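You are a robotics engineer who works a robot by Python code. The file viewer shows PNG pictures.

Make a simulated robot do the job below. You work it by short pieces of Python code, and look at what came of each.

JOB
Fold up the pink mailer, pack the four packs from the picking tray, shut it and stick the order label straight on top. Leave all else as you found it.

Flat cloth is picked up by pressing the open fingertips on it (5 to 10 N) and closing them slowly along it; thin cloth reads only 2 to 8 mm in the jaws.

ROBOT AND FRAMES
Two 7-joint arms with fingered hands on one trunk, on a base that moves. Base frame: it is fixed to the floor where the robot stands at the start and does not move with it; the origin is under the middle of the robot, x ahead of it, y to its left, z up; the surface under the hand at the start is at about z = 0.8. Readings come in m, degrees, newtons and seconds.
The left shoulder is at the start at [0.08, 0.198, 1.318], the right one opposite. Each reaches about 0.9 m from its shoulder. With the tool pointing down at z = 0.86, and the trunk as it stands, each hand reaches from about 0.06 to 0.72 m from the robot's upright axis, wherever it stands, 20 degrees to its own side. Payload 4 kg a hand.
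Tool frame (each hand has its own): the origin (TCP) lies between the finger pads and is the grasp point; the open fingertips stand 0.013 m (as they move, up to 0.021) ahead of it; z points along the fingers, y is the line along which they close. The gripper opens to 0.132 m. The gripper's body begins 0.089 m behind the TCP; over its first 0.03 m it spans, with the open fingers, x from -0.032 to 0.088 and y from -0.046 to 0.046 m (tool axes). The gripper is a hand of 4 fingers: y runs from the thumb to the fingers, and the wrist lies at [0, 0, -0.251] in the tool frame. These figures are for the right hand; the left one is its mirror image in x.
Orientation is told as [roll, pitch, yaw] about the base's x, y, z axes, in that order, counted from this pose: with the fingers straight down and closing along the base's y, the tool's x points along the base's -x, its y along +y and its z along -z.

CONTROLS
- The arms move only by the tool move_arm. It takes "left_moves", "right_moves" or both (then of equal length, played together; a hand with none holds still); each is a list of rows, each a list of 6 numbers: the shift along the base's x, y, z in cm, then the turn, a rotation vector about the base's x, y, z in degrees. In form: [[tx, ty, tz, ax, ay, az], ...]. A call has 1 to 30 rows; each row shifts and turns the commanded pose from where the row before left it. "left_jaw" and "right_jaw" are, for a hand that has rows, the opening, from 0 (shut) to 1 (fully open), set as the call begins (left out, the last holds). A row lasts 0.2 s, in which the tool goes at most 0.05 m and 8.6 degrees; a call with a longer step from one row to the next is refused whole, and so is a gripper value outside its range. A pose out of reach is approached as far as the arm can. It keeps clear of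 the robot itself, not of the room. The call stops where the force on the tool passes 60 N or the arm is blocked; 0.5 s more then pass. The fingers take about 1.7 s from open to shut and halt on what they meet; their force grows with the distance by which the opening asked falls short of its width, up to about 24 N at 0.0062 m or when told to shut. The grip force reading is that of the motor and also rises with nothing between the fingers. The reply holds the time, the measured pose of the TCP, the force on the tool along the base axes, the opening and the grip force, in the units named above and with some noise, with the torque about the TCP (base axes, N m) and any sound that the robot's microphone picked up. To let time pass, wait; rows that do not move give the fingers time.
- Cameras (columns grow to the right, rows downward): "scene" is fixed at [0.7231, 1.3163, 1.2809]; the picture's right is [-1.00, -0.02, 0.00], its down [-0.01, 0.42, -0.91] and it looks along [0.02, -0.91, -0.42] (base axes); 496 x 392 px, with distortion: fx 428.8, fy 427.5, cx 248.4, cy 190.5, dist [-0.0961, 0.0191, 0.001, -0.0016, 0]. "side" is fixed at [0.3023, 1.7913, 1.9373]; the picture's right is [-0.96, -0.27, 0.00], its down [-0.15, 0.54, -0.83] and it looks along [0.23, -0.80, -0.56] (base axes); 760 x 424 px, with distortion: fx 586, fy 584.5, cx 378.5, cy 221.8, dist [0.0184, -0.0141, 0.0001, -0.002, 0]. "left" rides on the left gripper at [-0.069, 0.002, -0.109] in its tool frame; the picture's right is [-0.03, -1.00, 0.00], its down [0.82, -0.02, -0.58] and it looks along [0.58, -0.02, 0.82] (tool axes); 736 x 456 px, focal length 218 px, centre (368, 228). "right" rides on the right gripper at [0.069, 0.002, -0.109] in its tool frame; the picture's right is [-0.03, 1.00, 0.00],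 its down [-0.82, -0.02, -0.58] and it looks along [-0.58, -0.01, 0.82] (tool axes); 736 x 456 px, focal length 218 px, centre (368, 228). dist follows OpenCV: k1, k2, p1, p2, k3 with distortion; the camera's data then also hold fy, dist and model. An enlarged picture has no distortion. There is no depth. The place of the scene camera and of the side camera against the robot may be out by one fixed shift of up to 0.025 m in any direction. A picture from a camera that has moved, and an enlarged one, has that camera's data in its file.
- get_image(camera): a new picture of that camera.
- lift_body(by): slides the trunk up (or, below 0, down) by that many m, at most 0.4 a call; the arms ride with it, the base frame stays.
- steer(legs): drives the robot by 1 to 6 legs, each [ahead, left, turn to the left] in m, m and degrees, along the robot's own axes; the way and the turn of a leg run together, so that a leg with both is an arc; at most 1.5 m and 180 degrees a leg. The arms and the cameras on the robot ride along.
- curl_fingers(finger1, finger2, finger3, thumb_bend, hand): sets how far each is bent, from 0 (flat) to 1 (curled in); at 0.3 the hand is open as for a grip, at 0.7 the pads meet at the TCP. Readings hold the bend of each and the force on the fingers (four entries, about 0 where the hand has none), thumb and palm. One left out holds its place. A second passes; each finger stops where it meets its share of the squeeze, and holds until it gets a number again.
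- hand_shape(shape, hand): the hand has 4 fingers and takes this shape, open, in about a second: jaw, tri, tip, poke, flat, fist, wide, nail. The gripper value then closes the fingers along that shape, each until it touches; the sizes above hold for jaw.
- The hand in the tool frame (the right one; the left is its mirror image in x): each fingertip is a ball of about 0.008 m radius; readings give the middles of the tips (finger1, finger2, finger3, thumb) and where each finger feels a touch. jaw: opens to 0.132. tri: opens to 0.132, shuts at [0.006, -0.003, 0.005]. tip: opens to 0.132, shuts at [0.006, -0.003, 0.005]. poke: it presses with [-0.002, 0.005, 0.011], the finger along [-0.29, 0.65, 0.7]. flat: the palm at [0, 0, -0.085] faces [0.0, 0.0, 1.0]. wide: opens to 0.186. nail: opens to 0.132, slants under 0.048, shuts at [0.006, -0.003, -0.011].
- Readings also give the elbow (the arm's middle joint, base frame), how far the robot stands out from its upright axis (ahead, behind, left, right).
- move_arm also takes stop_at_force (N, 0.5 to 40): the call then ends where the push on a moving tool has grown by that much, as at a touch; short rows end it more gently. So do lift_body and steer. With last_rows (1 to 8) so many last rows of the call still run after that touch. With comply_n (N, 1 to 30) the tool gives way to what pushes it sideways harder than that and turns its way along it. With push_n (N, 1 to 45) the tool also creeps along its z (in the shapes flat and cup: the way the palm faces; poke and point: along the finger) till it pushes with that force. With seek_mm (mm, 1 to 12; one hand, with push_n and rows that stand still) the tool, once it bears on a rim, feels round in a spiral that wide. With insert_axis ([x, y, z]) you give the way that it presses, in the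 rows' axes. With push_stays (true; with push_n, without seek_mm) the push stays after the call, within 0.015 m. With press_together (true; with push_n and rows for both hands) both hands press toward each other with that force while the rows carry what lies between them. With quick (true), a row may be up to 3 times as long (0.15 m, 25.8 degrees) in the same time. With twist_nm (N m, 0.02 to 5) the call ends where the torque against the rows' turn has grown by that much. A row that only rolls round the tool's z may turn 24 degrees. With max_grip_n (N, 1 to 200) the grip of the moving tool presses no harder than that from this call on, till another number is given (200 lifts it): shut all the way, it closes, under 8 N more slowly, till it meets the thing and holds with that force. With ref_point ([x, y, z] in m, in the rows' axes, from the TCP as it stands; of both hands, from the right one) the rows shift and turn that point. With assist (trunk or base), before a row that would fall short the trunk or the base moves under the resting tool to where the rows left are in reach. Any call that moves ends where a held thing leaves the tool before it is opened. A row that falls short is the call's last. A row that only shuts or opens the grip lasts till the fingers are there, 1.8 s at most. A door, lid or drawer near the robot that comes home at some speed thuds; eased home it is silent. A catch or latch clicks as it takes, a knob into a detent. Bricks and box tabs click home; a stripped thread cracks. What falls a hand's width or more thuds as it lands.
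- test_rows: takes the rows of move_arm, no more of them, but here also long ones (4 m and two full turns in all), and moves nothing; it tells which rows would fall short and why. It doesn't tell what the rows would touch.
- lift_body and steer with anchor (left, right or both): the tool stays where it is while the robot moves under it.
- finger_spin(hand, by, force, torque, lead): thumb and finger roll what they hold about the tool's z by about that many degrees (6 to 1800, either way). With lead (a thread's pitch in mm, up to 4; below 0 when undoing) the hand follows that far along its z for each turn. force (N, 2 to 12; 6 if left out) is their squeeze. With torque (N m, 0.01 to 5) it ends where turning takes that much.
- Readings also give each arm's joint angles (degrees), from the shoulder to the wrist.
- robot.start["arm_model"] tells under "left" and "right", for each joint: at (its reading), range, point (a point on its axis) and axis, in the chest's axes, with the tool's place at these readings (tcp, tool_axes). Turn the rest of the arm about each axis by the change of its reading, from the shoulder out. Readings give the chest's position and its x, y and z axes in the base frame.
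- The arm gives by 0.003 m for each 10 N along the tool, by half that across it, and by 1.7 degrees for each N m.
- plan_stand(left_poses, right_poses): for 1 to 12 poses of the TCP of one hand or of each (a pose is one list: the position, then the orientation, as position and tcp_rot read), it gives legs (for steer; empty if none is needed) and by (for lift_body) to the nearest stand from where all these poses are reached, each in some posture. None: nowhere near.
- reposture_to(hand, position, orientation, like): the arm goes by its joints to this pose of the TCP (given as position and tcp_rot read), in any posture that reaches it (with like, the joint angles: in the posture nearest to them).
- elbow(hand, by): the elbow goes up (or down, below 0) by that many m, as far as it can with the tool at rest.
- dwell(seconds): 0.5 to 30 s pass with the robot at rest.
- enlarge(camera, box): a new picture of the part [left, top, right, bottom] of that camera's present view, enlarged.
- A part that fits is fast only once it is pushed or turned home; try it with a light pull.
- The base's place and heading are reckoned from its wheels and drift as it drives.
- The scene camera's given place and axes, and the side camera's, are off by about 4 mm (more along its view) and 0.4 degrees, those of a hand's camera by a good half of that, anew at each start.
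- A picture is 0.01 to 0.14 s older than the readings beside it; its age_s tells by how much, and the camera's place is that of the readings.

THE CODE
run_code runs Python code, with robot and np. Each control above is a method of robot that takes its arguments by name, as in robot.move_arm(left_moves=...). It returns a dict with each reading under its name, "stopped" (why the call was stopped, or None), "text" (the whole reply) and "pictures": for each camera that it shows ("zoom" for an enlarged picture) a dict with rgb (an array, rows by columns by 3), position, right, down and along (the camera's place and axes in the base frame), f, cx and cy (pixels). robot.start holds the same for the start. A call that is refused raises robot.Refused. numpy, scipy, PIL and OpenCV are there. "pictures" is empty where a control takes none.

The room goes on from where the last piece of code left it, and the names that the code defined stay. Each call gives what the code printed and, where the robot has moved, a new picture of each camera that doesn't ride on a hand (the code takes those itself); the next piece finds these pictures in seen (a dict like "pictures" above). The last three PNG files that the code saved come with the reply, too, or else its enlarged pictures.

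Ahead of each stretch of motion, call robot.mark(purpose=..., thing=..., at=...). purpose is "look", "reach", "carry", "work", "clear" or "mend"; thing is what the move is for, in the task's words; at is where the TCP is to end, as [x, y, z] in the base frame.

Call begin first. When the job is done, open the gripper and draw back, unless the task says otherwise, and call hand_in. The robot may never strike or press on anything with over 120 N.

Request:
begin()

```text
The code runs in /workdir/runs/start0.
time_s: 0.0
left_position: [0.3702, 0.4698, 0.9718]
left_tcp_rot: [-0.1, 0.0, 0.0]
left_wrist_force: [0.4, 0.9, -0.1]
left_moment: [-0.02, 0.0, -0.02]
left_finger_gap: 0.132
left_finger_force: 0.1
left_shape: jaw
left_bend: [0.3, 0.3, 0.3, 0.3]
left_finger forces: [0.1, 0.0, 0.1, 0.0, 0.0, 0.0]
left_fingertips: [[-0.0172, 0.0739, 0.0055], [0.0181, 0.0747, 0.0049], [0.0183, -0.0739, 0.005], [-0.0184, -0.0739, 0.0049]]
left_joint angles: [43.2, -19.0, 80.9, 56.2, 105.9, 163.8, 152.6]
left_elbow: [0.1614, 0.2756, 1.1127]
right_position: [0.3542, -0.1602, 0.9722]
right_tcp_rot: [0.0, 0.0, 0.0]
right_wrist_force: [-0.2, -0.5, -0.6]
right_moment: [-0.01, 0.01, 0.0]
right_finger_gap: 0.1319
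right_finger_force: 0.1
right_shape: jaw
right_bend: [0.3, 0.3, 0.3, 0.3]
right_finger forces: [0.0, 0.1, 0.0, 0.0, 0.1, 0.0]
right_fingertips: [[0.0178, 0.0735, 0.0046], [-0.0182, 0.0737, 0.0043], [-0.0177, -0.0741, 0.005], [0.0174, -0.0743, 0.0047]]
right_joint angles: [-7.8, -56.4, 93.1, 81.4, 105.8, 163.9, 23.6]
right_elbow: [0.0706, -0.1986, 1.114]
trunk travel left (down, up): [-0.728, 0.112]
robot x, y, heading: [0.0008, -0.0007, -0.2]
stands out: [0.465, 0.275, 0.553, 0.275]
chest position: [0.0016, 0.0001, 1.3184]
chest axes: [[1.0, 0.0, -0.0011], [0.0, 1.0, -0.0007], [0.0011, 0.0007, 1.0]]
at 0 s; pictures: scene, side
```

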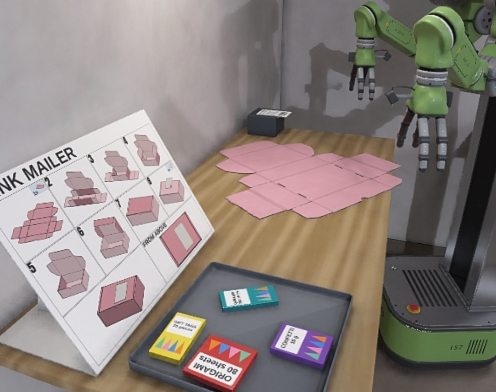

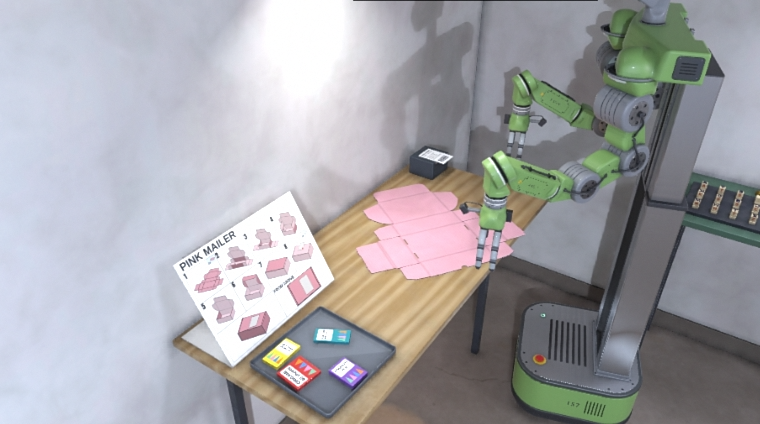

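```python
from PIL import Image
import cv2
def save(p,name,scale=1):
    im=Image.fromarray(p['rgb'] if isinstance(p,dict) else p)
    if scale!=1: im=im.resize((int(im.width*scale),int(im.height*scale)),Image.LANCZOS)
    im.save(name)
print(robot.start.keys())
print({k:(v.keys() if isinstance(v,dict) else v) for k,v in robot.start['pictures'].items()})
r=robot.enlarge(camera='scene',box=[0,100,230,380])
print(r['text']); print({k:v for k,v in r['pictures']['zoom'].items() if k!='rgb'}, r['pictures']['zoom']['rgb'].shape)
save(r['pictures']['zoom'],'a.png')
r=robot.enlarge(camera='scene',box=[200,100,420,230])
save(r['pictures']['zoom'],'b.png')
r=robot.enlarge(camera='side',box=[345,135,545,295])
save(r['pictures']['zoom'],'c.png')
print(robot.start['arm_model'])
```

```text
dict_keys(['stopped', 'text', 'time_s', 'left_position', 'left_tcp_rot', 'left_wrist_force', 'left_moment', 'left_finger_gap', 'left_finger_force', 'left_shape', 'left_bend', 'left_finger forces', 'left_fingertips', 'left_joint angles', 'left_elbow', 'right_position', 'right_tcp_rot', 'right_wrist_force', 'right_moment', 'right_finger_gap', 'right_finger_force', 'right_shape', 'right_bend', 'right_finger forces', 'right_fingertips', 'right_joint angles', 'right_elbow', 'trunk travel left (down, up)', 'robot x, y, heading', 'stands out', 'chest position', 'chest axes', 'pictures', 'arm_model'])
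{'scene': dict_keys(['position', 'right', 'down', 'along', 'f', 'cx', 'cy', 'fy', 'dist', 'model', 'age_s', 'rgb']), 'right': dict_keys(['position', 'right', 'down', 'along', 'f', 'cx', 'cy', 'age_s', 'rgb']), 'left': dict_keys(['position', 'right', 'down', 'along', 'f', 'cx', 'cy', 'age_s', 'rgb']), 'side': dict_keys(['position', 'right', 'down', 'along', 'f', 'cx', 'cy', 'fy', 'dist', 'model', 'age_s', 'rgb'])}
1.32 times; it has an f, cx and cy of its own
{'position': array([0.7231, 1.3163, 1.2809]), 'right': array([-0.9998, -0.0174,  0.    ]), 'down': array([-0.0072,  0.4173, -0.9088]), 'along': array([ 0.0158, -0.9086, -0.4173]), 'f': 567.1, 'cx': 362.8, 'cy': 124.5, 'age_s': 0.031} (388, 496, 3)
{'left': {'at': [43.22, -19.04, 80.87, 56.23, 105.86, 163.84, 152.63], 'range': [[-107.0, 107.0], [-66.0, 124.0], [-26.0, 95.0], [2.0, 147.0], [-164.0, 164.0], [-164.0, 164.0], [-172.0, 172.0]], 'point': [[0.0784, 0.1966, 0.1004], [0.0785, 0.1967, 0.0004], [0.0388, 0.1592, -0.1585], [0.1591, 0.2723, -0.2058], [0.2342, 0.3429, -0.1915], [0.3675, 0.4682, -0.0937], [0.3676, 0.4683, -0.1637]], 'axis': [[-0.0011, -0.0007, 1.0], [0.6849, -0.7287, 0.0003], [0.6849, -0.7287, 0.0003], [0.6849, -0.7287, 0.0003], [-0.6425, -0.604, -0.4715], [-0.7698, -0.3985, 0.4986], [-0.0016, -0.0008, 1.0]], 'slides': [False, False, False, False, False, False, False], 'tcp': [0.3679, 0.4684, -0.345], 'tool_axes': [[-1.0, 0.0, -0.0016], [0.0, 1.0, 0.0008], [0.0016, 0.0008, -1.0]]}, 'right': {'at': [-7.76, -56.43, 93.08, 81.42, 105.84, 163.87, 23.6], 'range': [[-107.0, 107.0], [-66.0, 124.0], [-26.0, 95.0], [2.0, 147.0], [-164.0, 164.0], [-164.0, 164.0], [-172.0, 172.0]], 'point': [[0.0784, -0.1985, 0.1001], [0.0785, -0.1984, 0.0001], [-0.06, -0.2172, -0.0929], [0.0681, -0.1997, -0.206], [0.1702, -0.1858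, -0.1917], [0.3515, -0.1612, -0.0938], [0.3516, -0.1611, -0.1638]], 'axis': [[0.0011, 0.0007, -1.0], [0.135, -0.9908, -0.0005], [0.135, -0.9908, -0.0005], [0.135, -0.9908, -0.0005], [0.8737, 0.1188, 0.4717], [0.7944, 0.347, -0.4985], [0.0017, 0.001, -1.0]], 'slides': [False, False, False, False, False, False, False], 'tcp': [0.3519, -0.1609, -0.3452], 'tool_axes': [[-1.0, 0.0002, -0.0017], [0.0002, 1.0, 0.001], [0.0017, 0.001, -1.0]]}}
at 0 s; pictures: a.png, b.png, c.png
```

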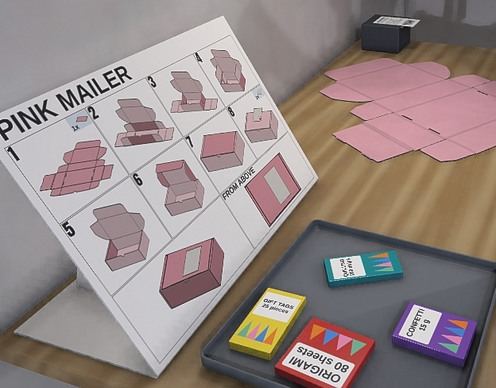

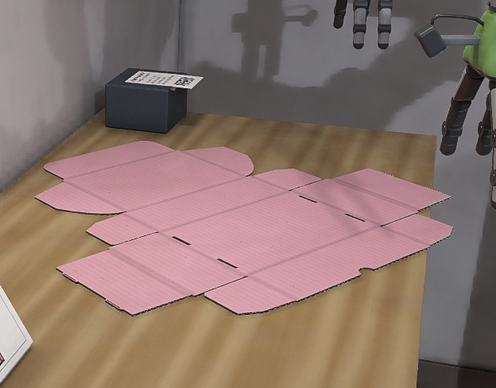

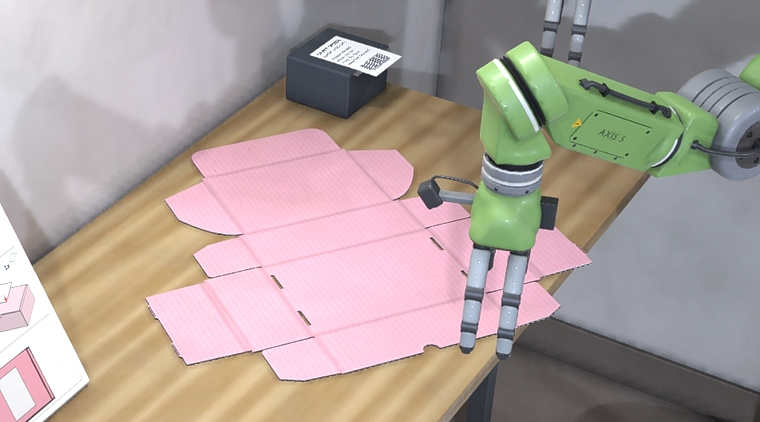

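```python
def zoom(cam,box,name=None):
    r=robot.enlarge(camera=cam,box=box)
    p=r['pictures']['zoom']
    if name: save(p,name)
    return p
p1=zoom('scene',[5,165,115,265]);p2=zoom('scene',[95,125,205,225]);p3=zoom('scene',[25,205,135,315]);p4=zoom('scene',[105,170,215,290])
for p in (p1,p2,p3,p4): print(p['rgb'].shape)
im=np.vstack([np.hstack([p1['rgb'],p2['rgb']]),np.hstack([p3['rgb'],p4['rgb']])]) if p1['rgb'].shape==p2['rgb'].shape==p3['rgb'].shape==p4['rgb'].shape else None
if im is not None: save(im,'a.png',1.5)
L=robot.get_image(camera='left')['pictures']['left'];R=robot.get_image(camera='right')['pictures']['right']
save(L,'b.png',2);save(R,'c.png',2)
```

```text
(388, 496, 3)
(388, 496, 3)
(388, 496, 3)
(388, 496, 3)
at 0 s; pictures: a.png, b.png, c.png
```

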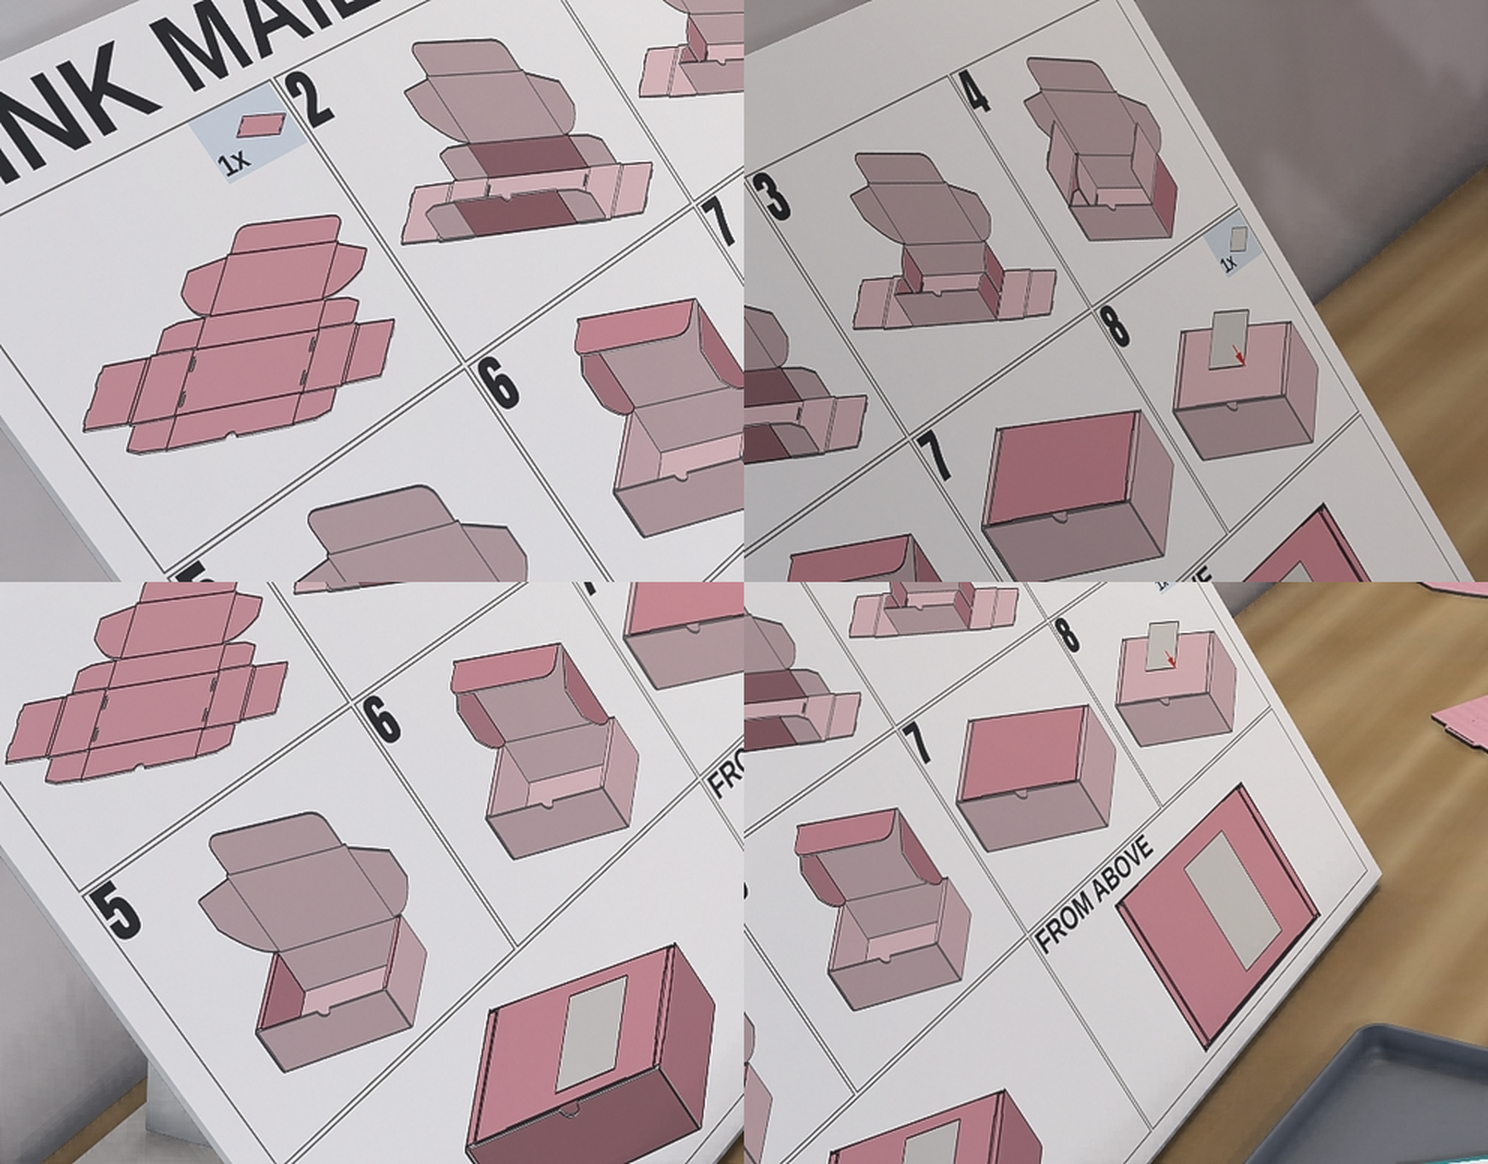

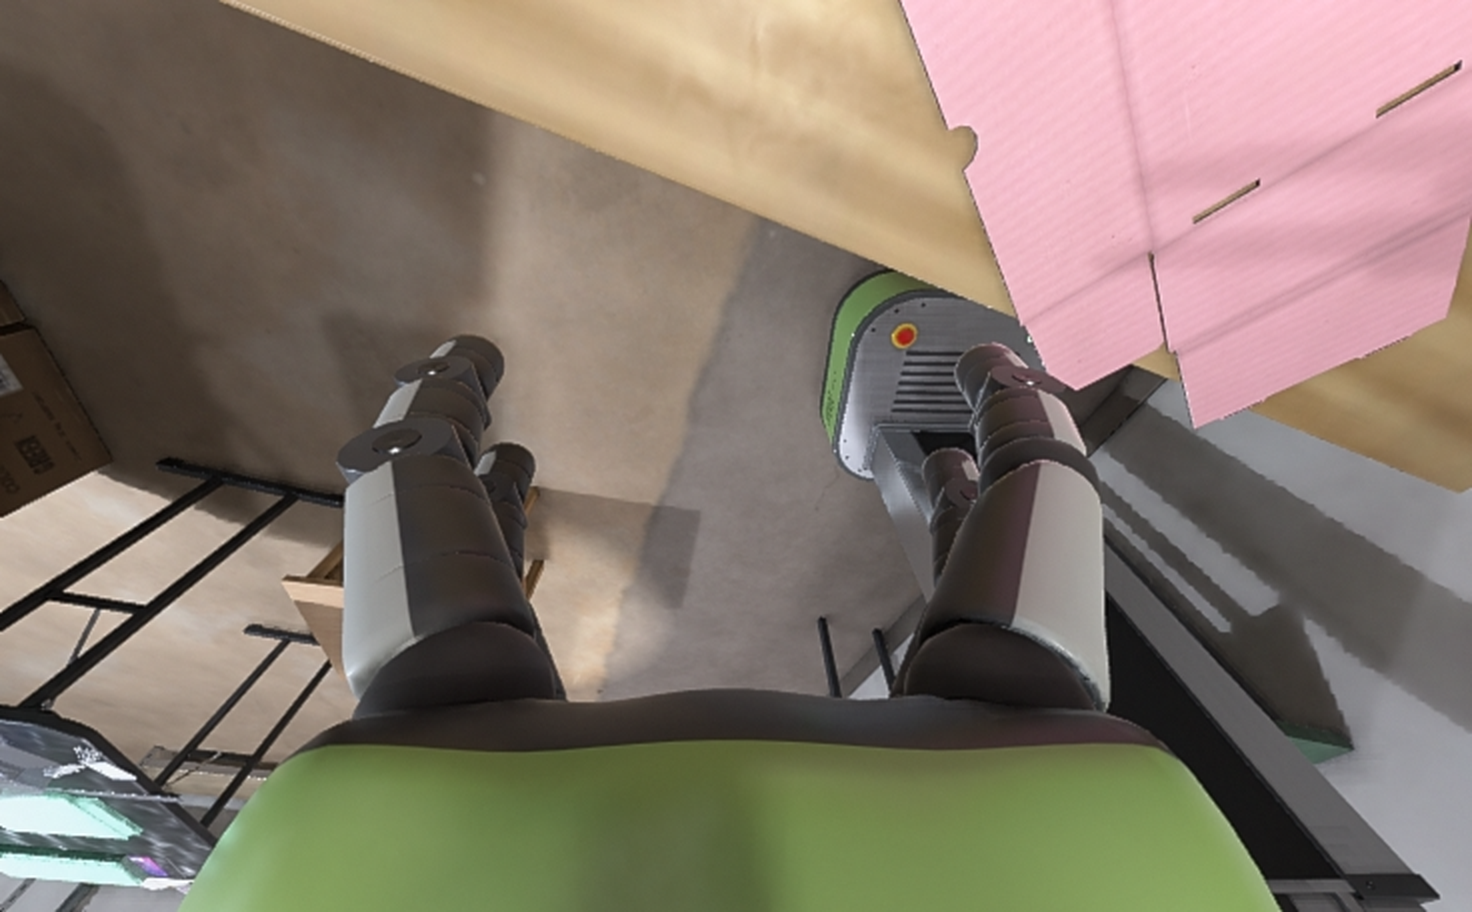

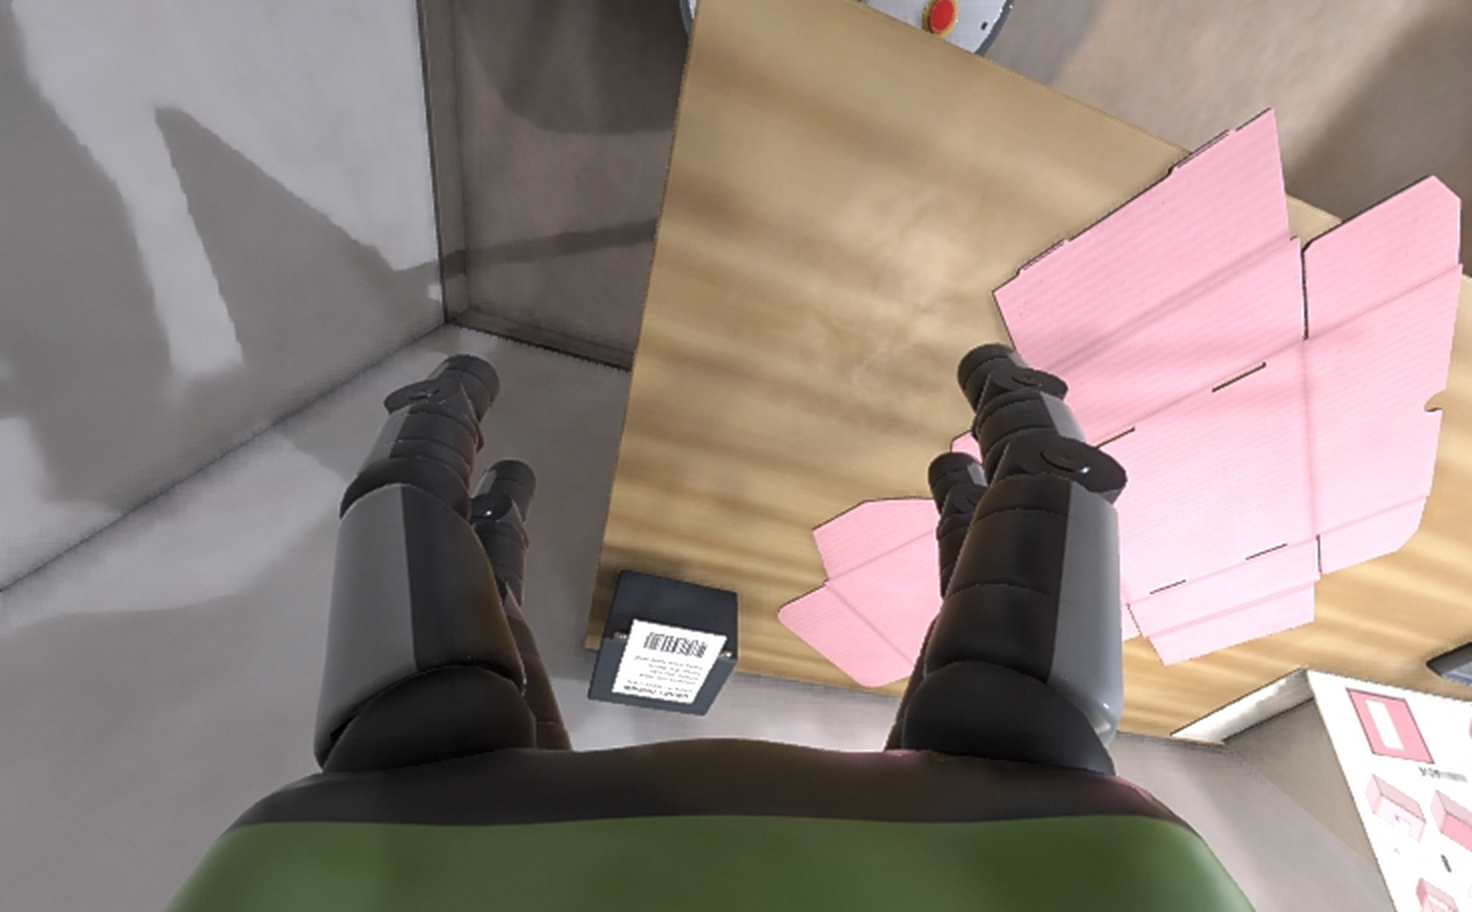

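```python
def proj(p,P):
    P=np.asarray(P,float); d=P-np.array(p['position'])
    x=d@np.array(p['right']);y=d@np.array(p['down']);z=d@np.array(p['along'])
    z=np.where(z<1e-4,np.nan,z)
    x=x/z;y=y/z
    if 'dist' in p and p['dist'] is not None:
        k1,k2,p1,p2,k3=p['dist'];r2=x*x+y*y
        rad=1+k1*r2+k2*r2*r2+k3*r2**3
        x,y=x*rad+2*p1*x*y+p2*(r2+2*x*x), y*rad+p1*(r2+2*y*y)+2*p2*x*y
    return np.stack([p['f']*x+p['cx'],p.get('fy',p['f'])*y+p['cy']],-1)
def ray(p,u,v):
    x=(u-p['cx'])/p['f'];y=(v-p['cy'])/p.get('fy',p['f'])
    if 'dist' in p and p['dist'] is not None:
        K=np.array([[p['f'],0,p['cx']],[0,p.get('fy',p['f']),p['cy']],[0,0,1.]])
        x,y=cv2.undistortPoints(np.array([[[u,v]]],float),K,np.array(p['dist'],float))[0,0]
    d=x*np.array(p['right'])+y*np.array(p['down'])+np.array(p['along'])
    return np.array(p['position'],float),d/np.linalg.norm(d)
def hit(p,u,v,z=0.8):
    o,d=ray(p,u,v);return o+d*(z-o[2])/d[2]
def tri(obs):
    A=np.zeros((3,3));b=np.zeros(3)
    for p,u,v in obs:
        o,d=ray(p,u,v);M=np.eye(3)-np.outer(d,d);A+=M;b+=M@o
    X=np.linalg.solve(A,b)
    return X,[np.round(proj(p,X)-[u,v],1) for p,u,v in obs]
def ortho(p,xr,yr,z=0.8,res=0.001,grid=0.05):
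    xs=np.arange(xr[1],xr[0],-res);ys=np.arange(yr[1],yr[0],-res)
    X,Y=np.meshgrid(xs,ys,indexing='ij')
    uv=proj(p,np.stack([X,Y,np.full_like(X,z)],-1))
    uv=np.nan_to_num(uv,nan=-10)
    im=cv2.remap(p['rgb'],uv[...,0].astype('f4'),uv[...,1].astype('f4'),cv2.INTER_CUBIC).copy()
    if grid:
        for gx in np.arange(np.ceil(xr[0]/grid),xr[1]/grid+1e-6):
            r=int(round((xr[1]-gx*grid)/res)); cv2.line(im,(0,r),(12,r),(0,0,255),1); cv2.putText(im,'%.2f'%(gx*grid),(14,r+4),0,0.4,(0,0,255),1)
        for gy in np.arange(np.ceil(yr[0]/grid),yr[1]/grid+1e-6):
            c=int(round((yr[1]-gy*grid)/res)); cv2.line(im,(c,0),(c,12),(0,0,255),1); cv2.putText(im,'%.2f'%(gy*grid),(c-15,24),0,0.4,(0,0,255),1)
        for gx in np.arange(np.ceil(xr[0]/grid),xr[1]/grid+1e-6):
            for gy in np.arange(np.ceil(yr[0]/grid),yr[1]/grid+1e-6):
                cv2.circle(im,(int(round((yr[1]-gy*grid)/res)),int(round((xr[1]-gx*grid)/res))),1,(0,0,255),-1)
    return im
S0=robot.get_image(camera='scene')['pictures']['scene'];D0=robot.get_image(camera='side')['pictures']['side']
L0,R0=L,R
Dz=zoom('side',[345,135,545,295]);Sz=zoom('scene',[200,100,420,230])
save(ortho(D0,(0.1,1.2),(-0.5,1.1),res=0.0012,grid=0.1),'a.png')
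save(ortho(R0,(0.15,0.95),(-0.45,0.6),res=0.0008),'b.png')
save(ortho(Dz,(0.15,0.95),(-0.45,0.6),res=0.0008),'c.png')
```

```text
at 0 s; pictures: a.png, b.png, c.png
```

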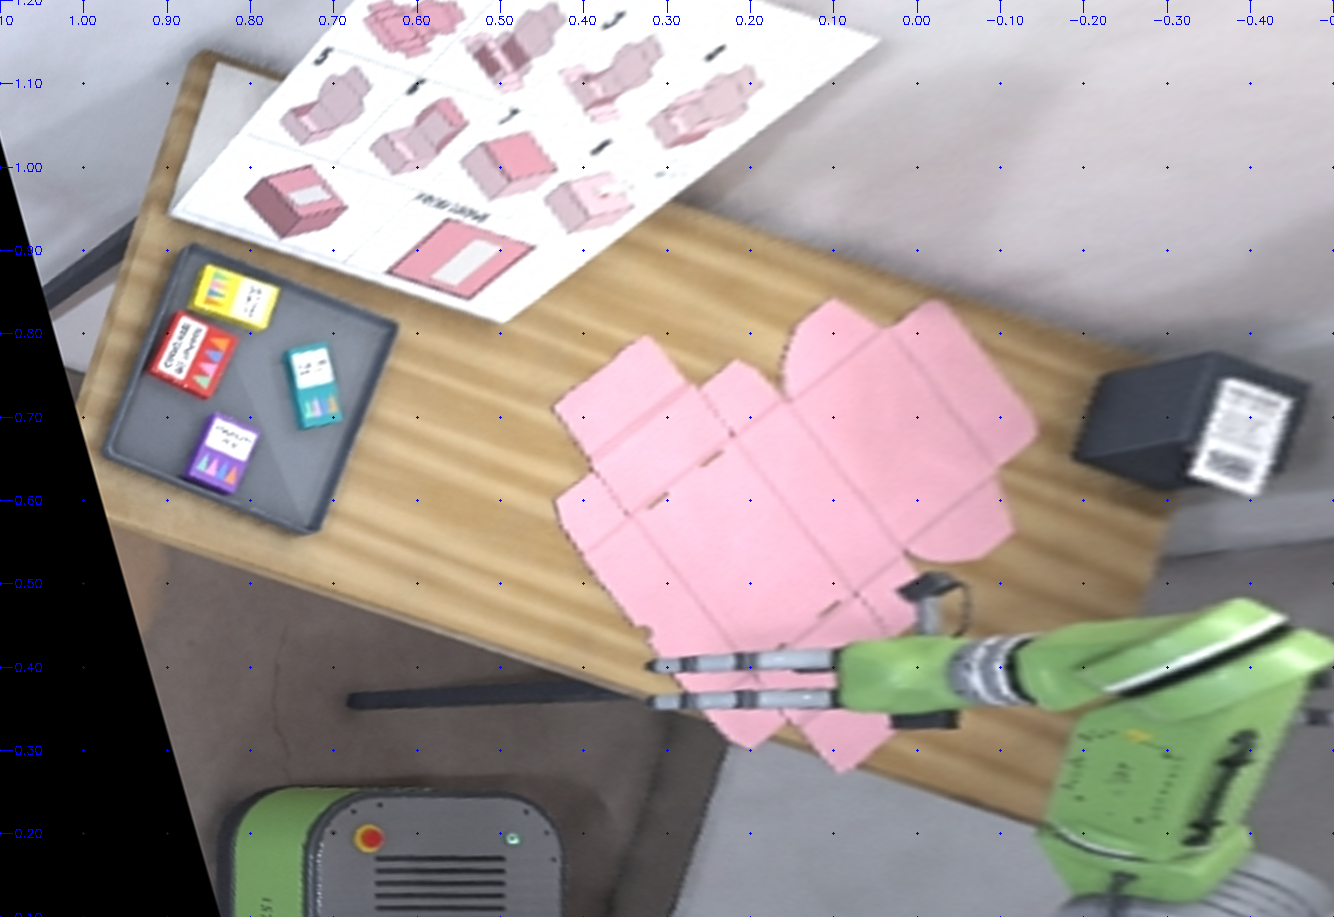

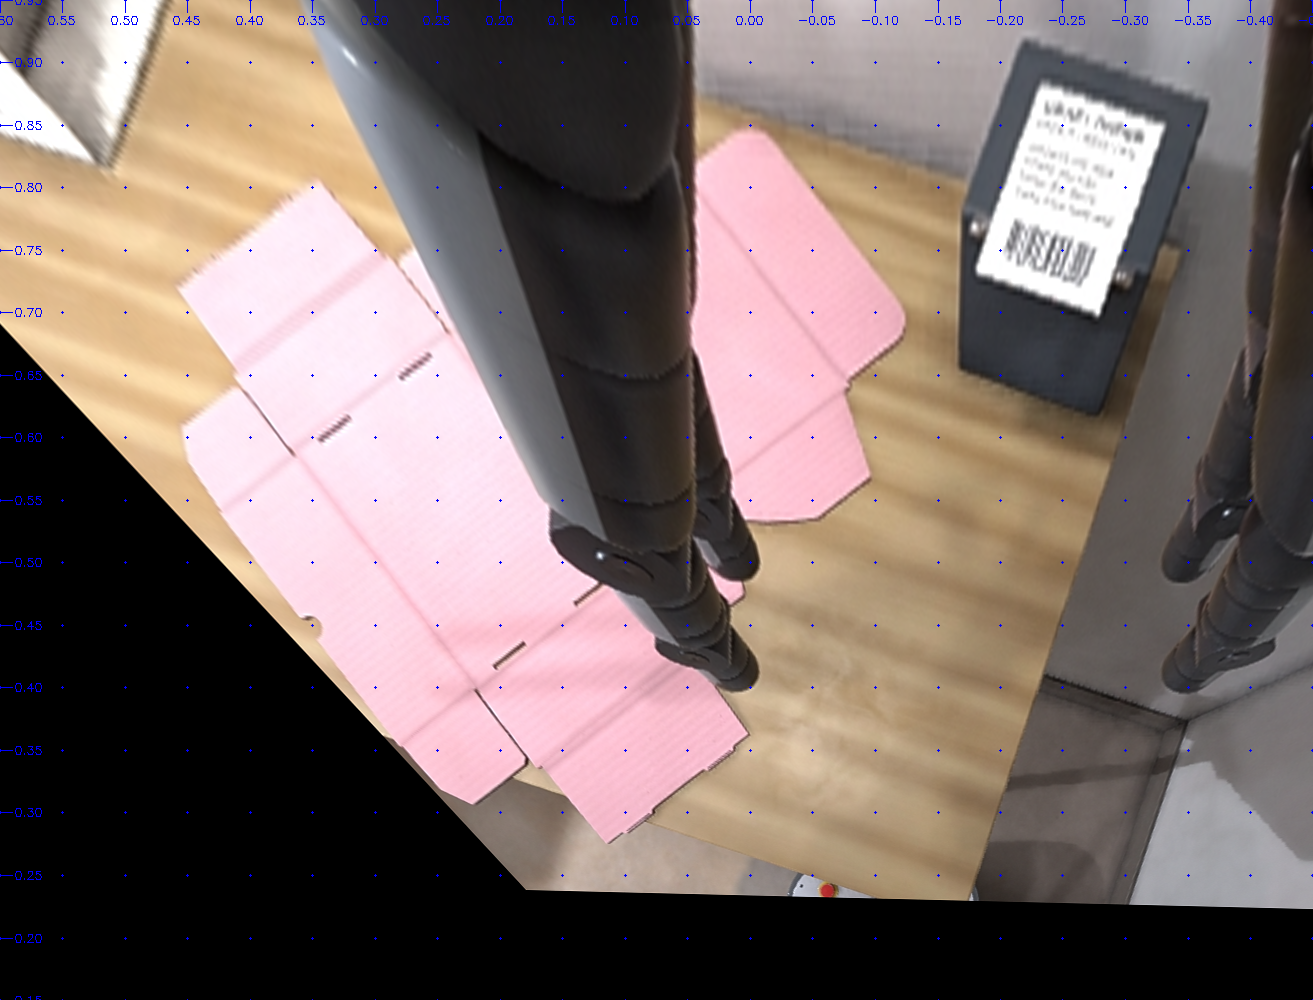

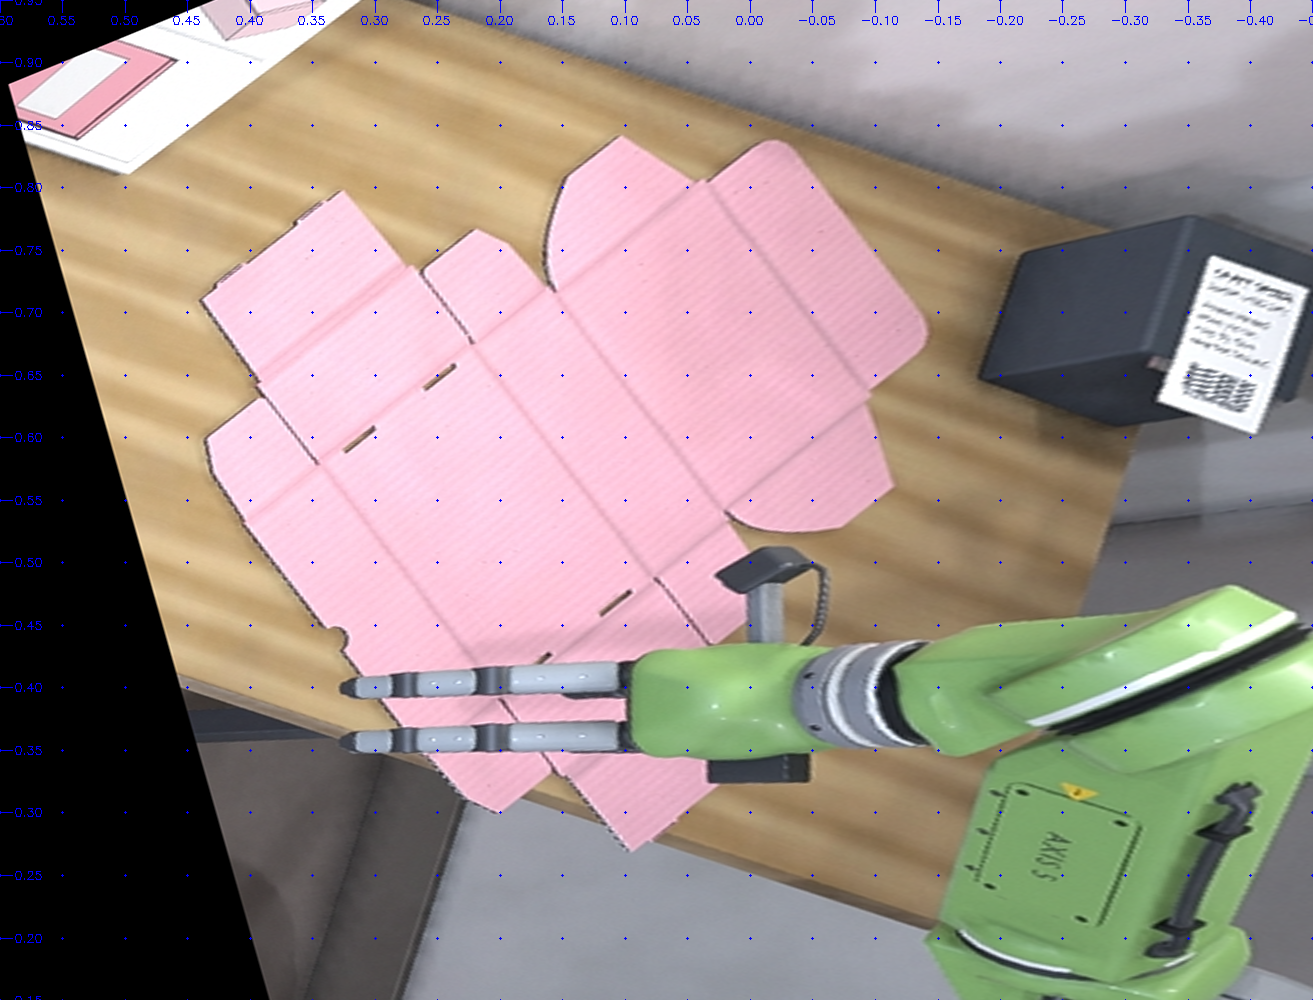

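```python
q=[zoom('scene',b) for b in ([220,170,300,225],[290,170,370,225],[335,145,415,200],[210,135,290,190])]
save(np.vstack([np.hstack([q[0]['rgb'],q[1]['rgb']]),np.hstack([q[3]['rgb'],q[2]['rgb']])]),'a.png',1.5)
Sq=q
Lz=zoom('left',[440,0,736,220]);save(Lz,'b.png',2)
Rz=zoom('right',[480,40,736,340]);save(Rz,'c.png',2)
print(Lz['rgb'].shape,Rz['rgb'].shape)
```

```text
(456, 736, 3) (456, 736, 3)
at 0 s; pictures: a.png, b.png, c.png
```

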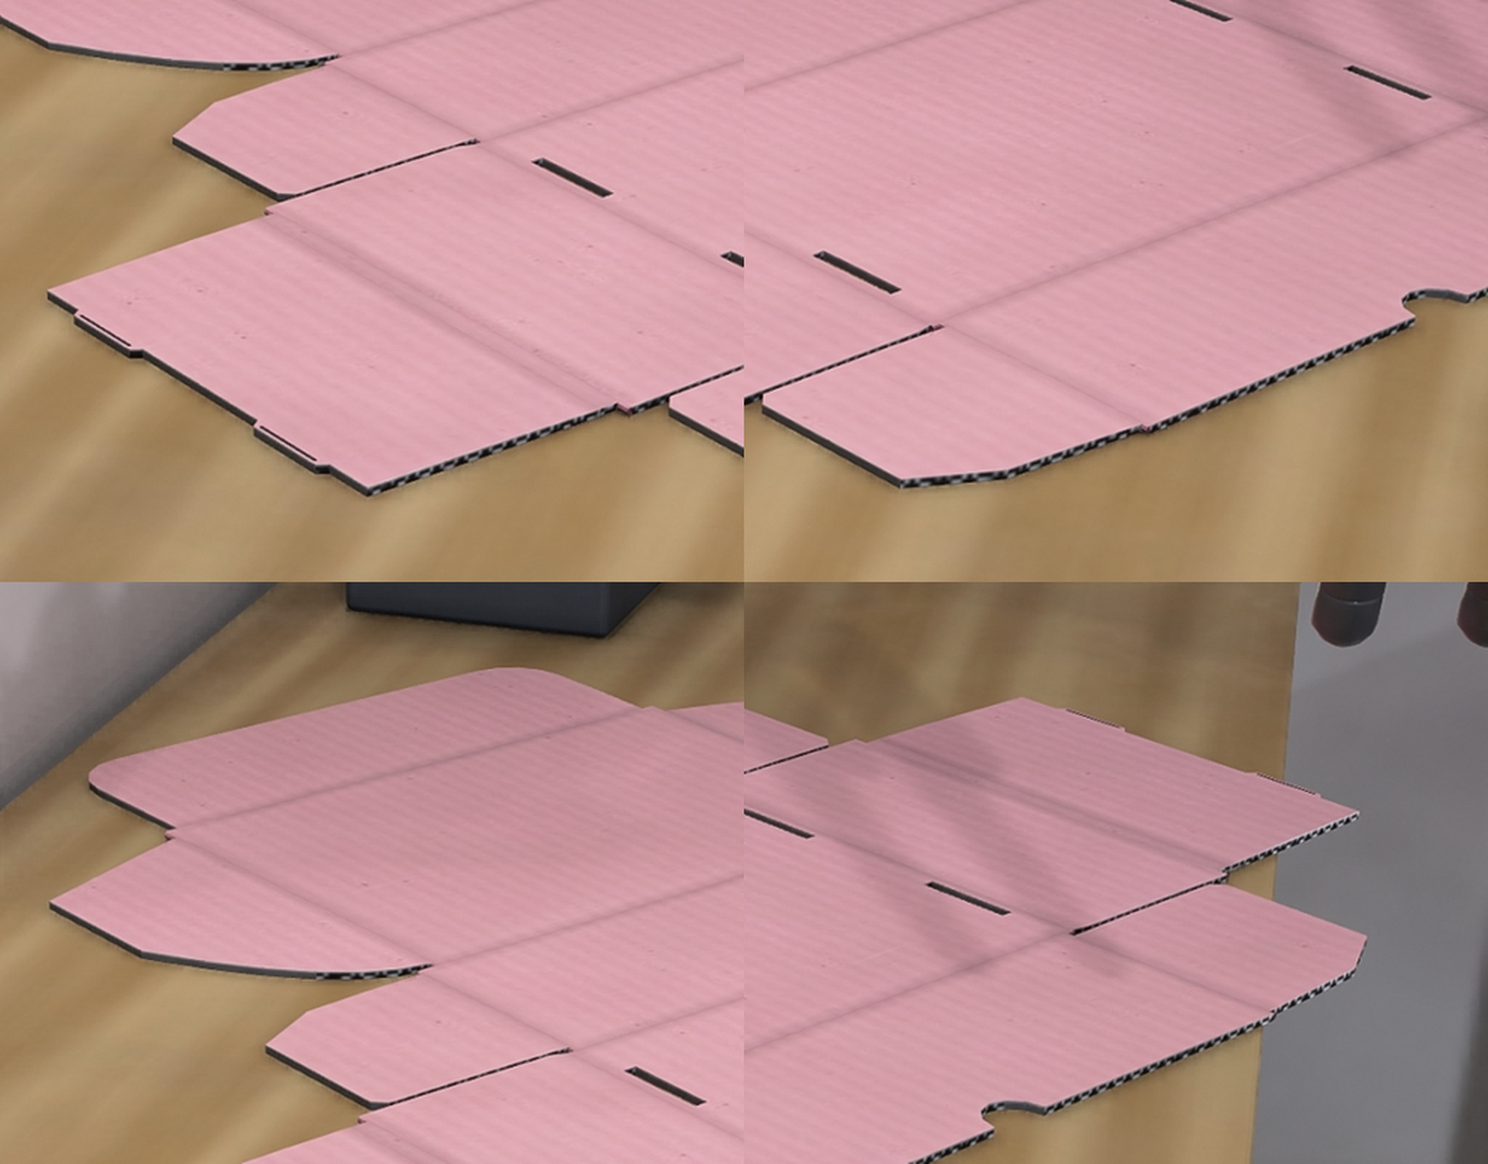

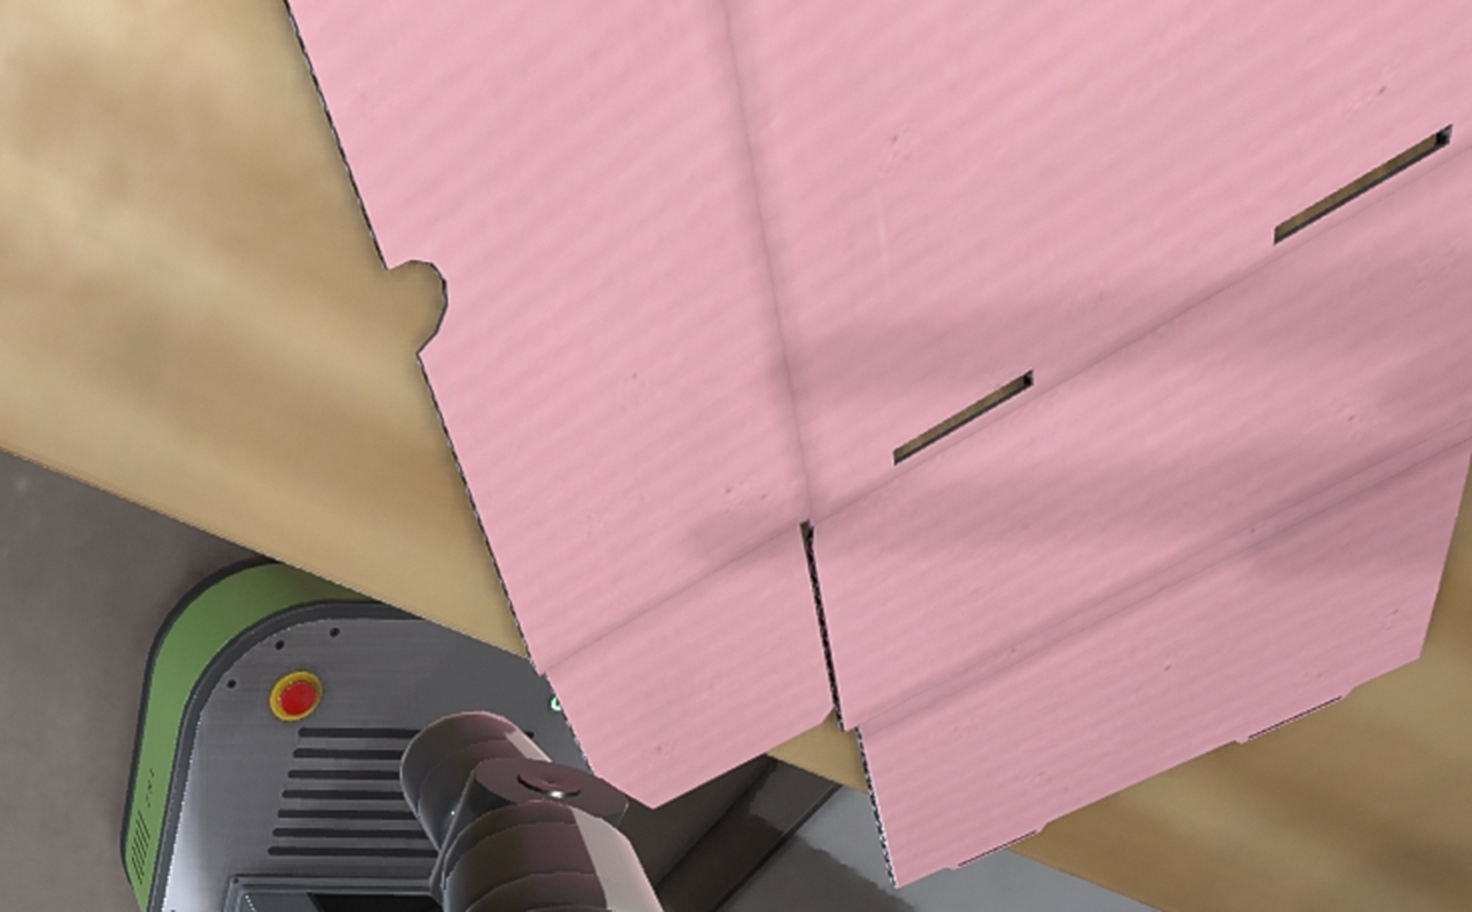

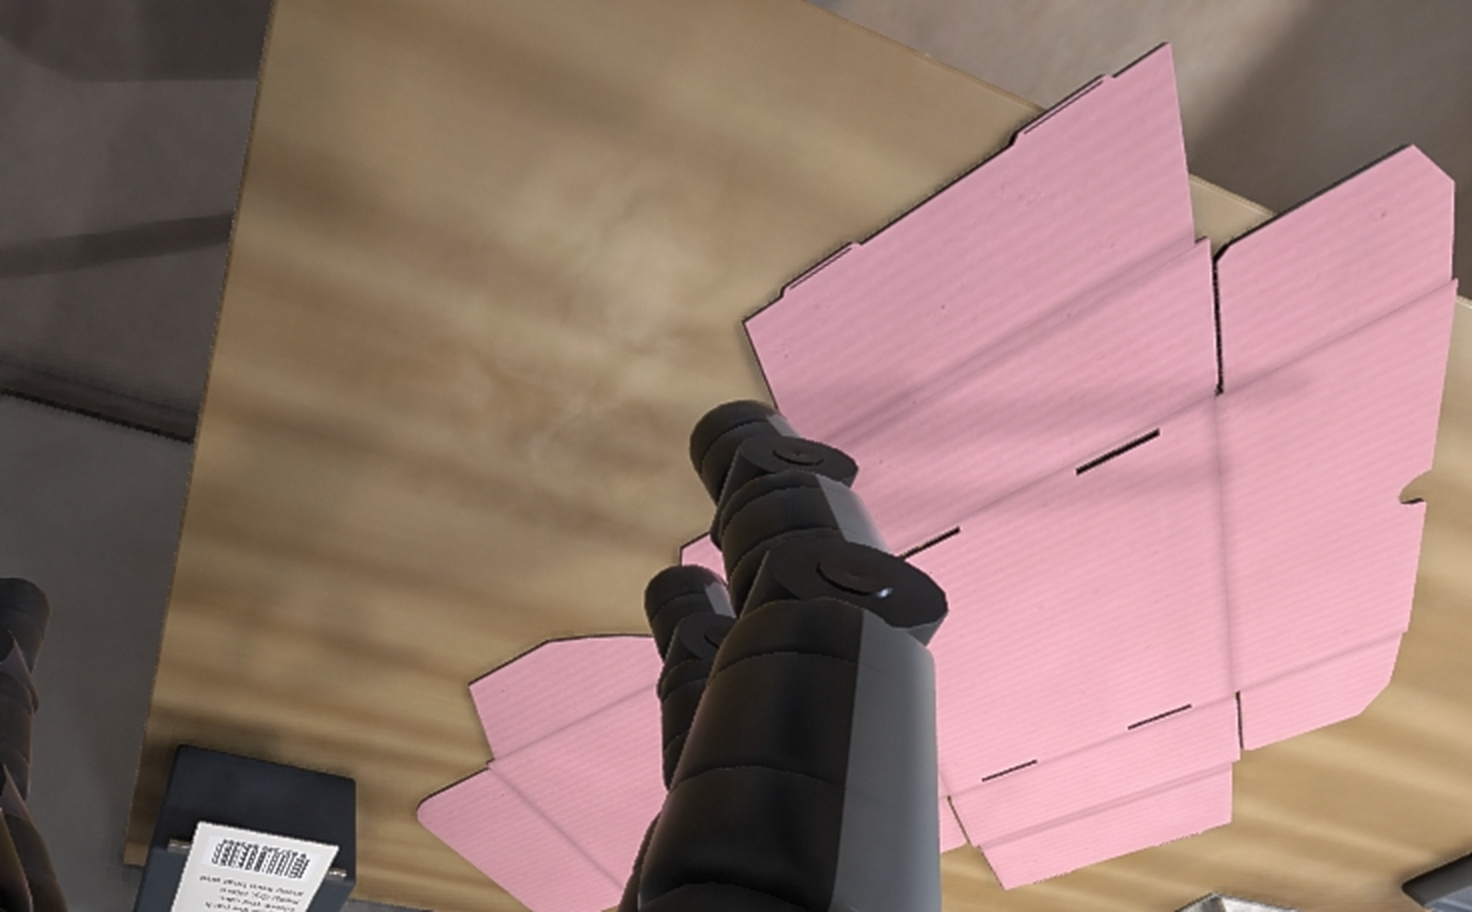

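```python
np.set_printoptions(precision=4,suppress=True)
F={'basecorner':((806,522),(1219,393)),'flapF':((897,886),(1168,43)),'flapB':((1420,657),(745,322)),'ear':((653,808),(1413,146)),'notchR':((419,354),(1432,469)),'notchL':((388,269),(1425,502)),'slotA':((895,458),(1158,431)),'slotB':((1032,377),(1078,471)),'wallc':((540,674),(1457,280))}
def h(v,s=2): return (v+0.5)/s-0.5
for k,(a,b) in F.items():
    X,e=tri([(Lz,h(a[0]),h(a[1])),(Rz,h(b[0]),h(b[1]))]);print(k,X,e, hit(Lz,h(a[0]),h(a[1]),0.803),hit(Rz,h(b[0]),h(b[1]),0.803))
def ortho_f(p,o,ang,ur,vr,z,res=0.0005,grid=0.02):
    # picture right = +u, up = +v
    eu=np.array([np.cos(np.radians(ang)),np.sin(np.radians(ang)),0]);ev=np.array([-eu[1],eu[0],0])
    us=np.arange(ur[0],ur[1],res);vs=np.arange(vr[1],vr[0],-res)
    V,U=np.meshgrid(vs,us,indexing='ij')
    P=np.array([o[0],o[1],z])+U[...,None]*eu+V[...,None]*ev
    uv=np.nan_to_num(proj(p,P),nan=-10)
    im=cv2.remap(p['rgb'],uv[...,0].astype('f4'),uv[...,1].astype('f4'),cv2.INTER_CUBIC).copy()
    if grid:
        gu=np.arange(np.ceil(ur[0]/grid),ur[1]/grid+1e-6)*grid;gv=np.arange(np.ceil(vr[0]/grid),vr[1]/grid+1e-6)*grid
        for a in gu:
            c=int(round((a-ur[0])/res));cv2.putText(im,'%d'%round(a*1000),(c-12,12),0,0.35,(0,0,255),1)
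            for b in gv: cv2.circle(im,(c,int(round((vr[1]-b)/res))),1,(0,0,255),-1)
        for b in gv: cv2.putText(im,'%d'%round(b*1000),(2,int(round((vr[1]-b)/res))+4),0,0.35,(0,0,255),1)
    return im
save(ortho_f(Dz,(0.5325,0.2075),-142,(-0.3,0.3),(-0.18,0.42),0.803),'a.png')
save(ortho_f(Rz,(0.538,0.228),-142,(-0.3,0.3),(-0.18,0.42),0.803),'b.png')
save(ortho_f(Sz,(0.5325,0.2075),-142,(-0.3,0.3),(-0.18,0.42),0.803),'c.png')
```

```text
basecorner [0.3976 0.2225 0.7985] [array([ 2.5, -3.1]), array([ 1.8, -1.9])] [0.3966 0.227  0.803 ] [0.3975 0.2162 0.803 ]
flapF [0.2755 0.1178 0.7973] [array([ 0.1, -0.2]), array([ 0.3, -0.3])] [0.2786 0.1248 0.803 ] [0.2758 0.1123 0.803 ]
flapB [0.363  0.0045 0.7962] [array([ 2.4, -1.7]), array([ 0.7, -1.5])] [0.3638 0.0161 0.803 ] [0.3623 0.0005 0.803 ]
ear [0.3064 0.2245 0.7995] [array([ 0.8, -1.4]), array([ 2. , -1.6])] [0.3071 0.2276 0.803 ] [0.3071 0.2193 0.803 ]
notchR [0.4358 0.3477 0.8002] [array([ 3.1, -6. ]), array([ 3. , -2.7])] [0.4333 0.3496 0.803 ] [0.4371 0.3424 0.803 ]
notchL [0.4536 0.3609 0.7999] [array([ 3.7, -7.5]), array([ 3.1, -3. ])] [0.4505 0.363  0.803 ] [0.4549 0.3551 0.803 ]
slotA [0.4146 0.2072 0.7987] [array([ 3.6, -3.9]), array([ 1.8, -2.2])] [0.4131 0.212  0.803 ] [0.4147 0.2016 0.803 ]
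slotB [0.4342 0.1828 0.7987] [array([ 4.3, -4.2]), array([ 1.3, -2.1])] [0.4324 0.1881 0.803 ] [0.434  0.1776 0.803 ]
wallc [0.3523 0.2824 0.7999] [array([ 1.4, -2.6]), array([ 2.8, -2.1])] [0.3517 0.2847 0.803 ] [0.3531 0.2768 0.803 ]
at 0 s; pictures: a.png, b.png, c.png
```

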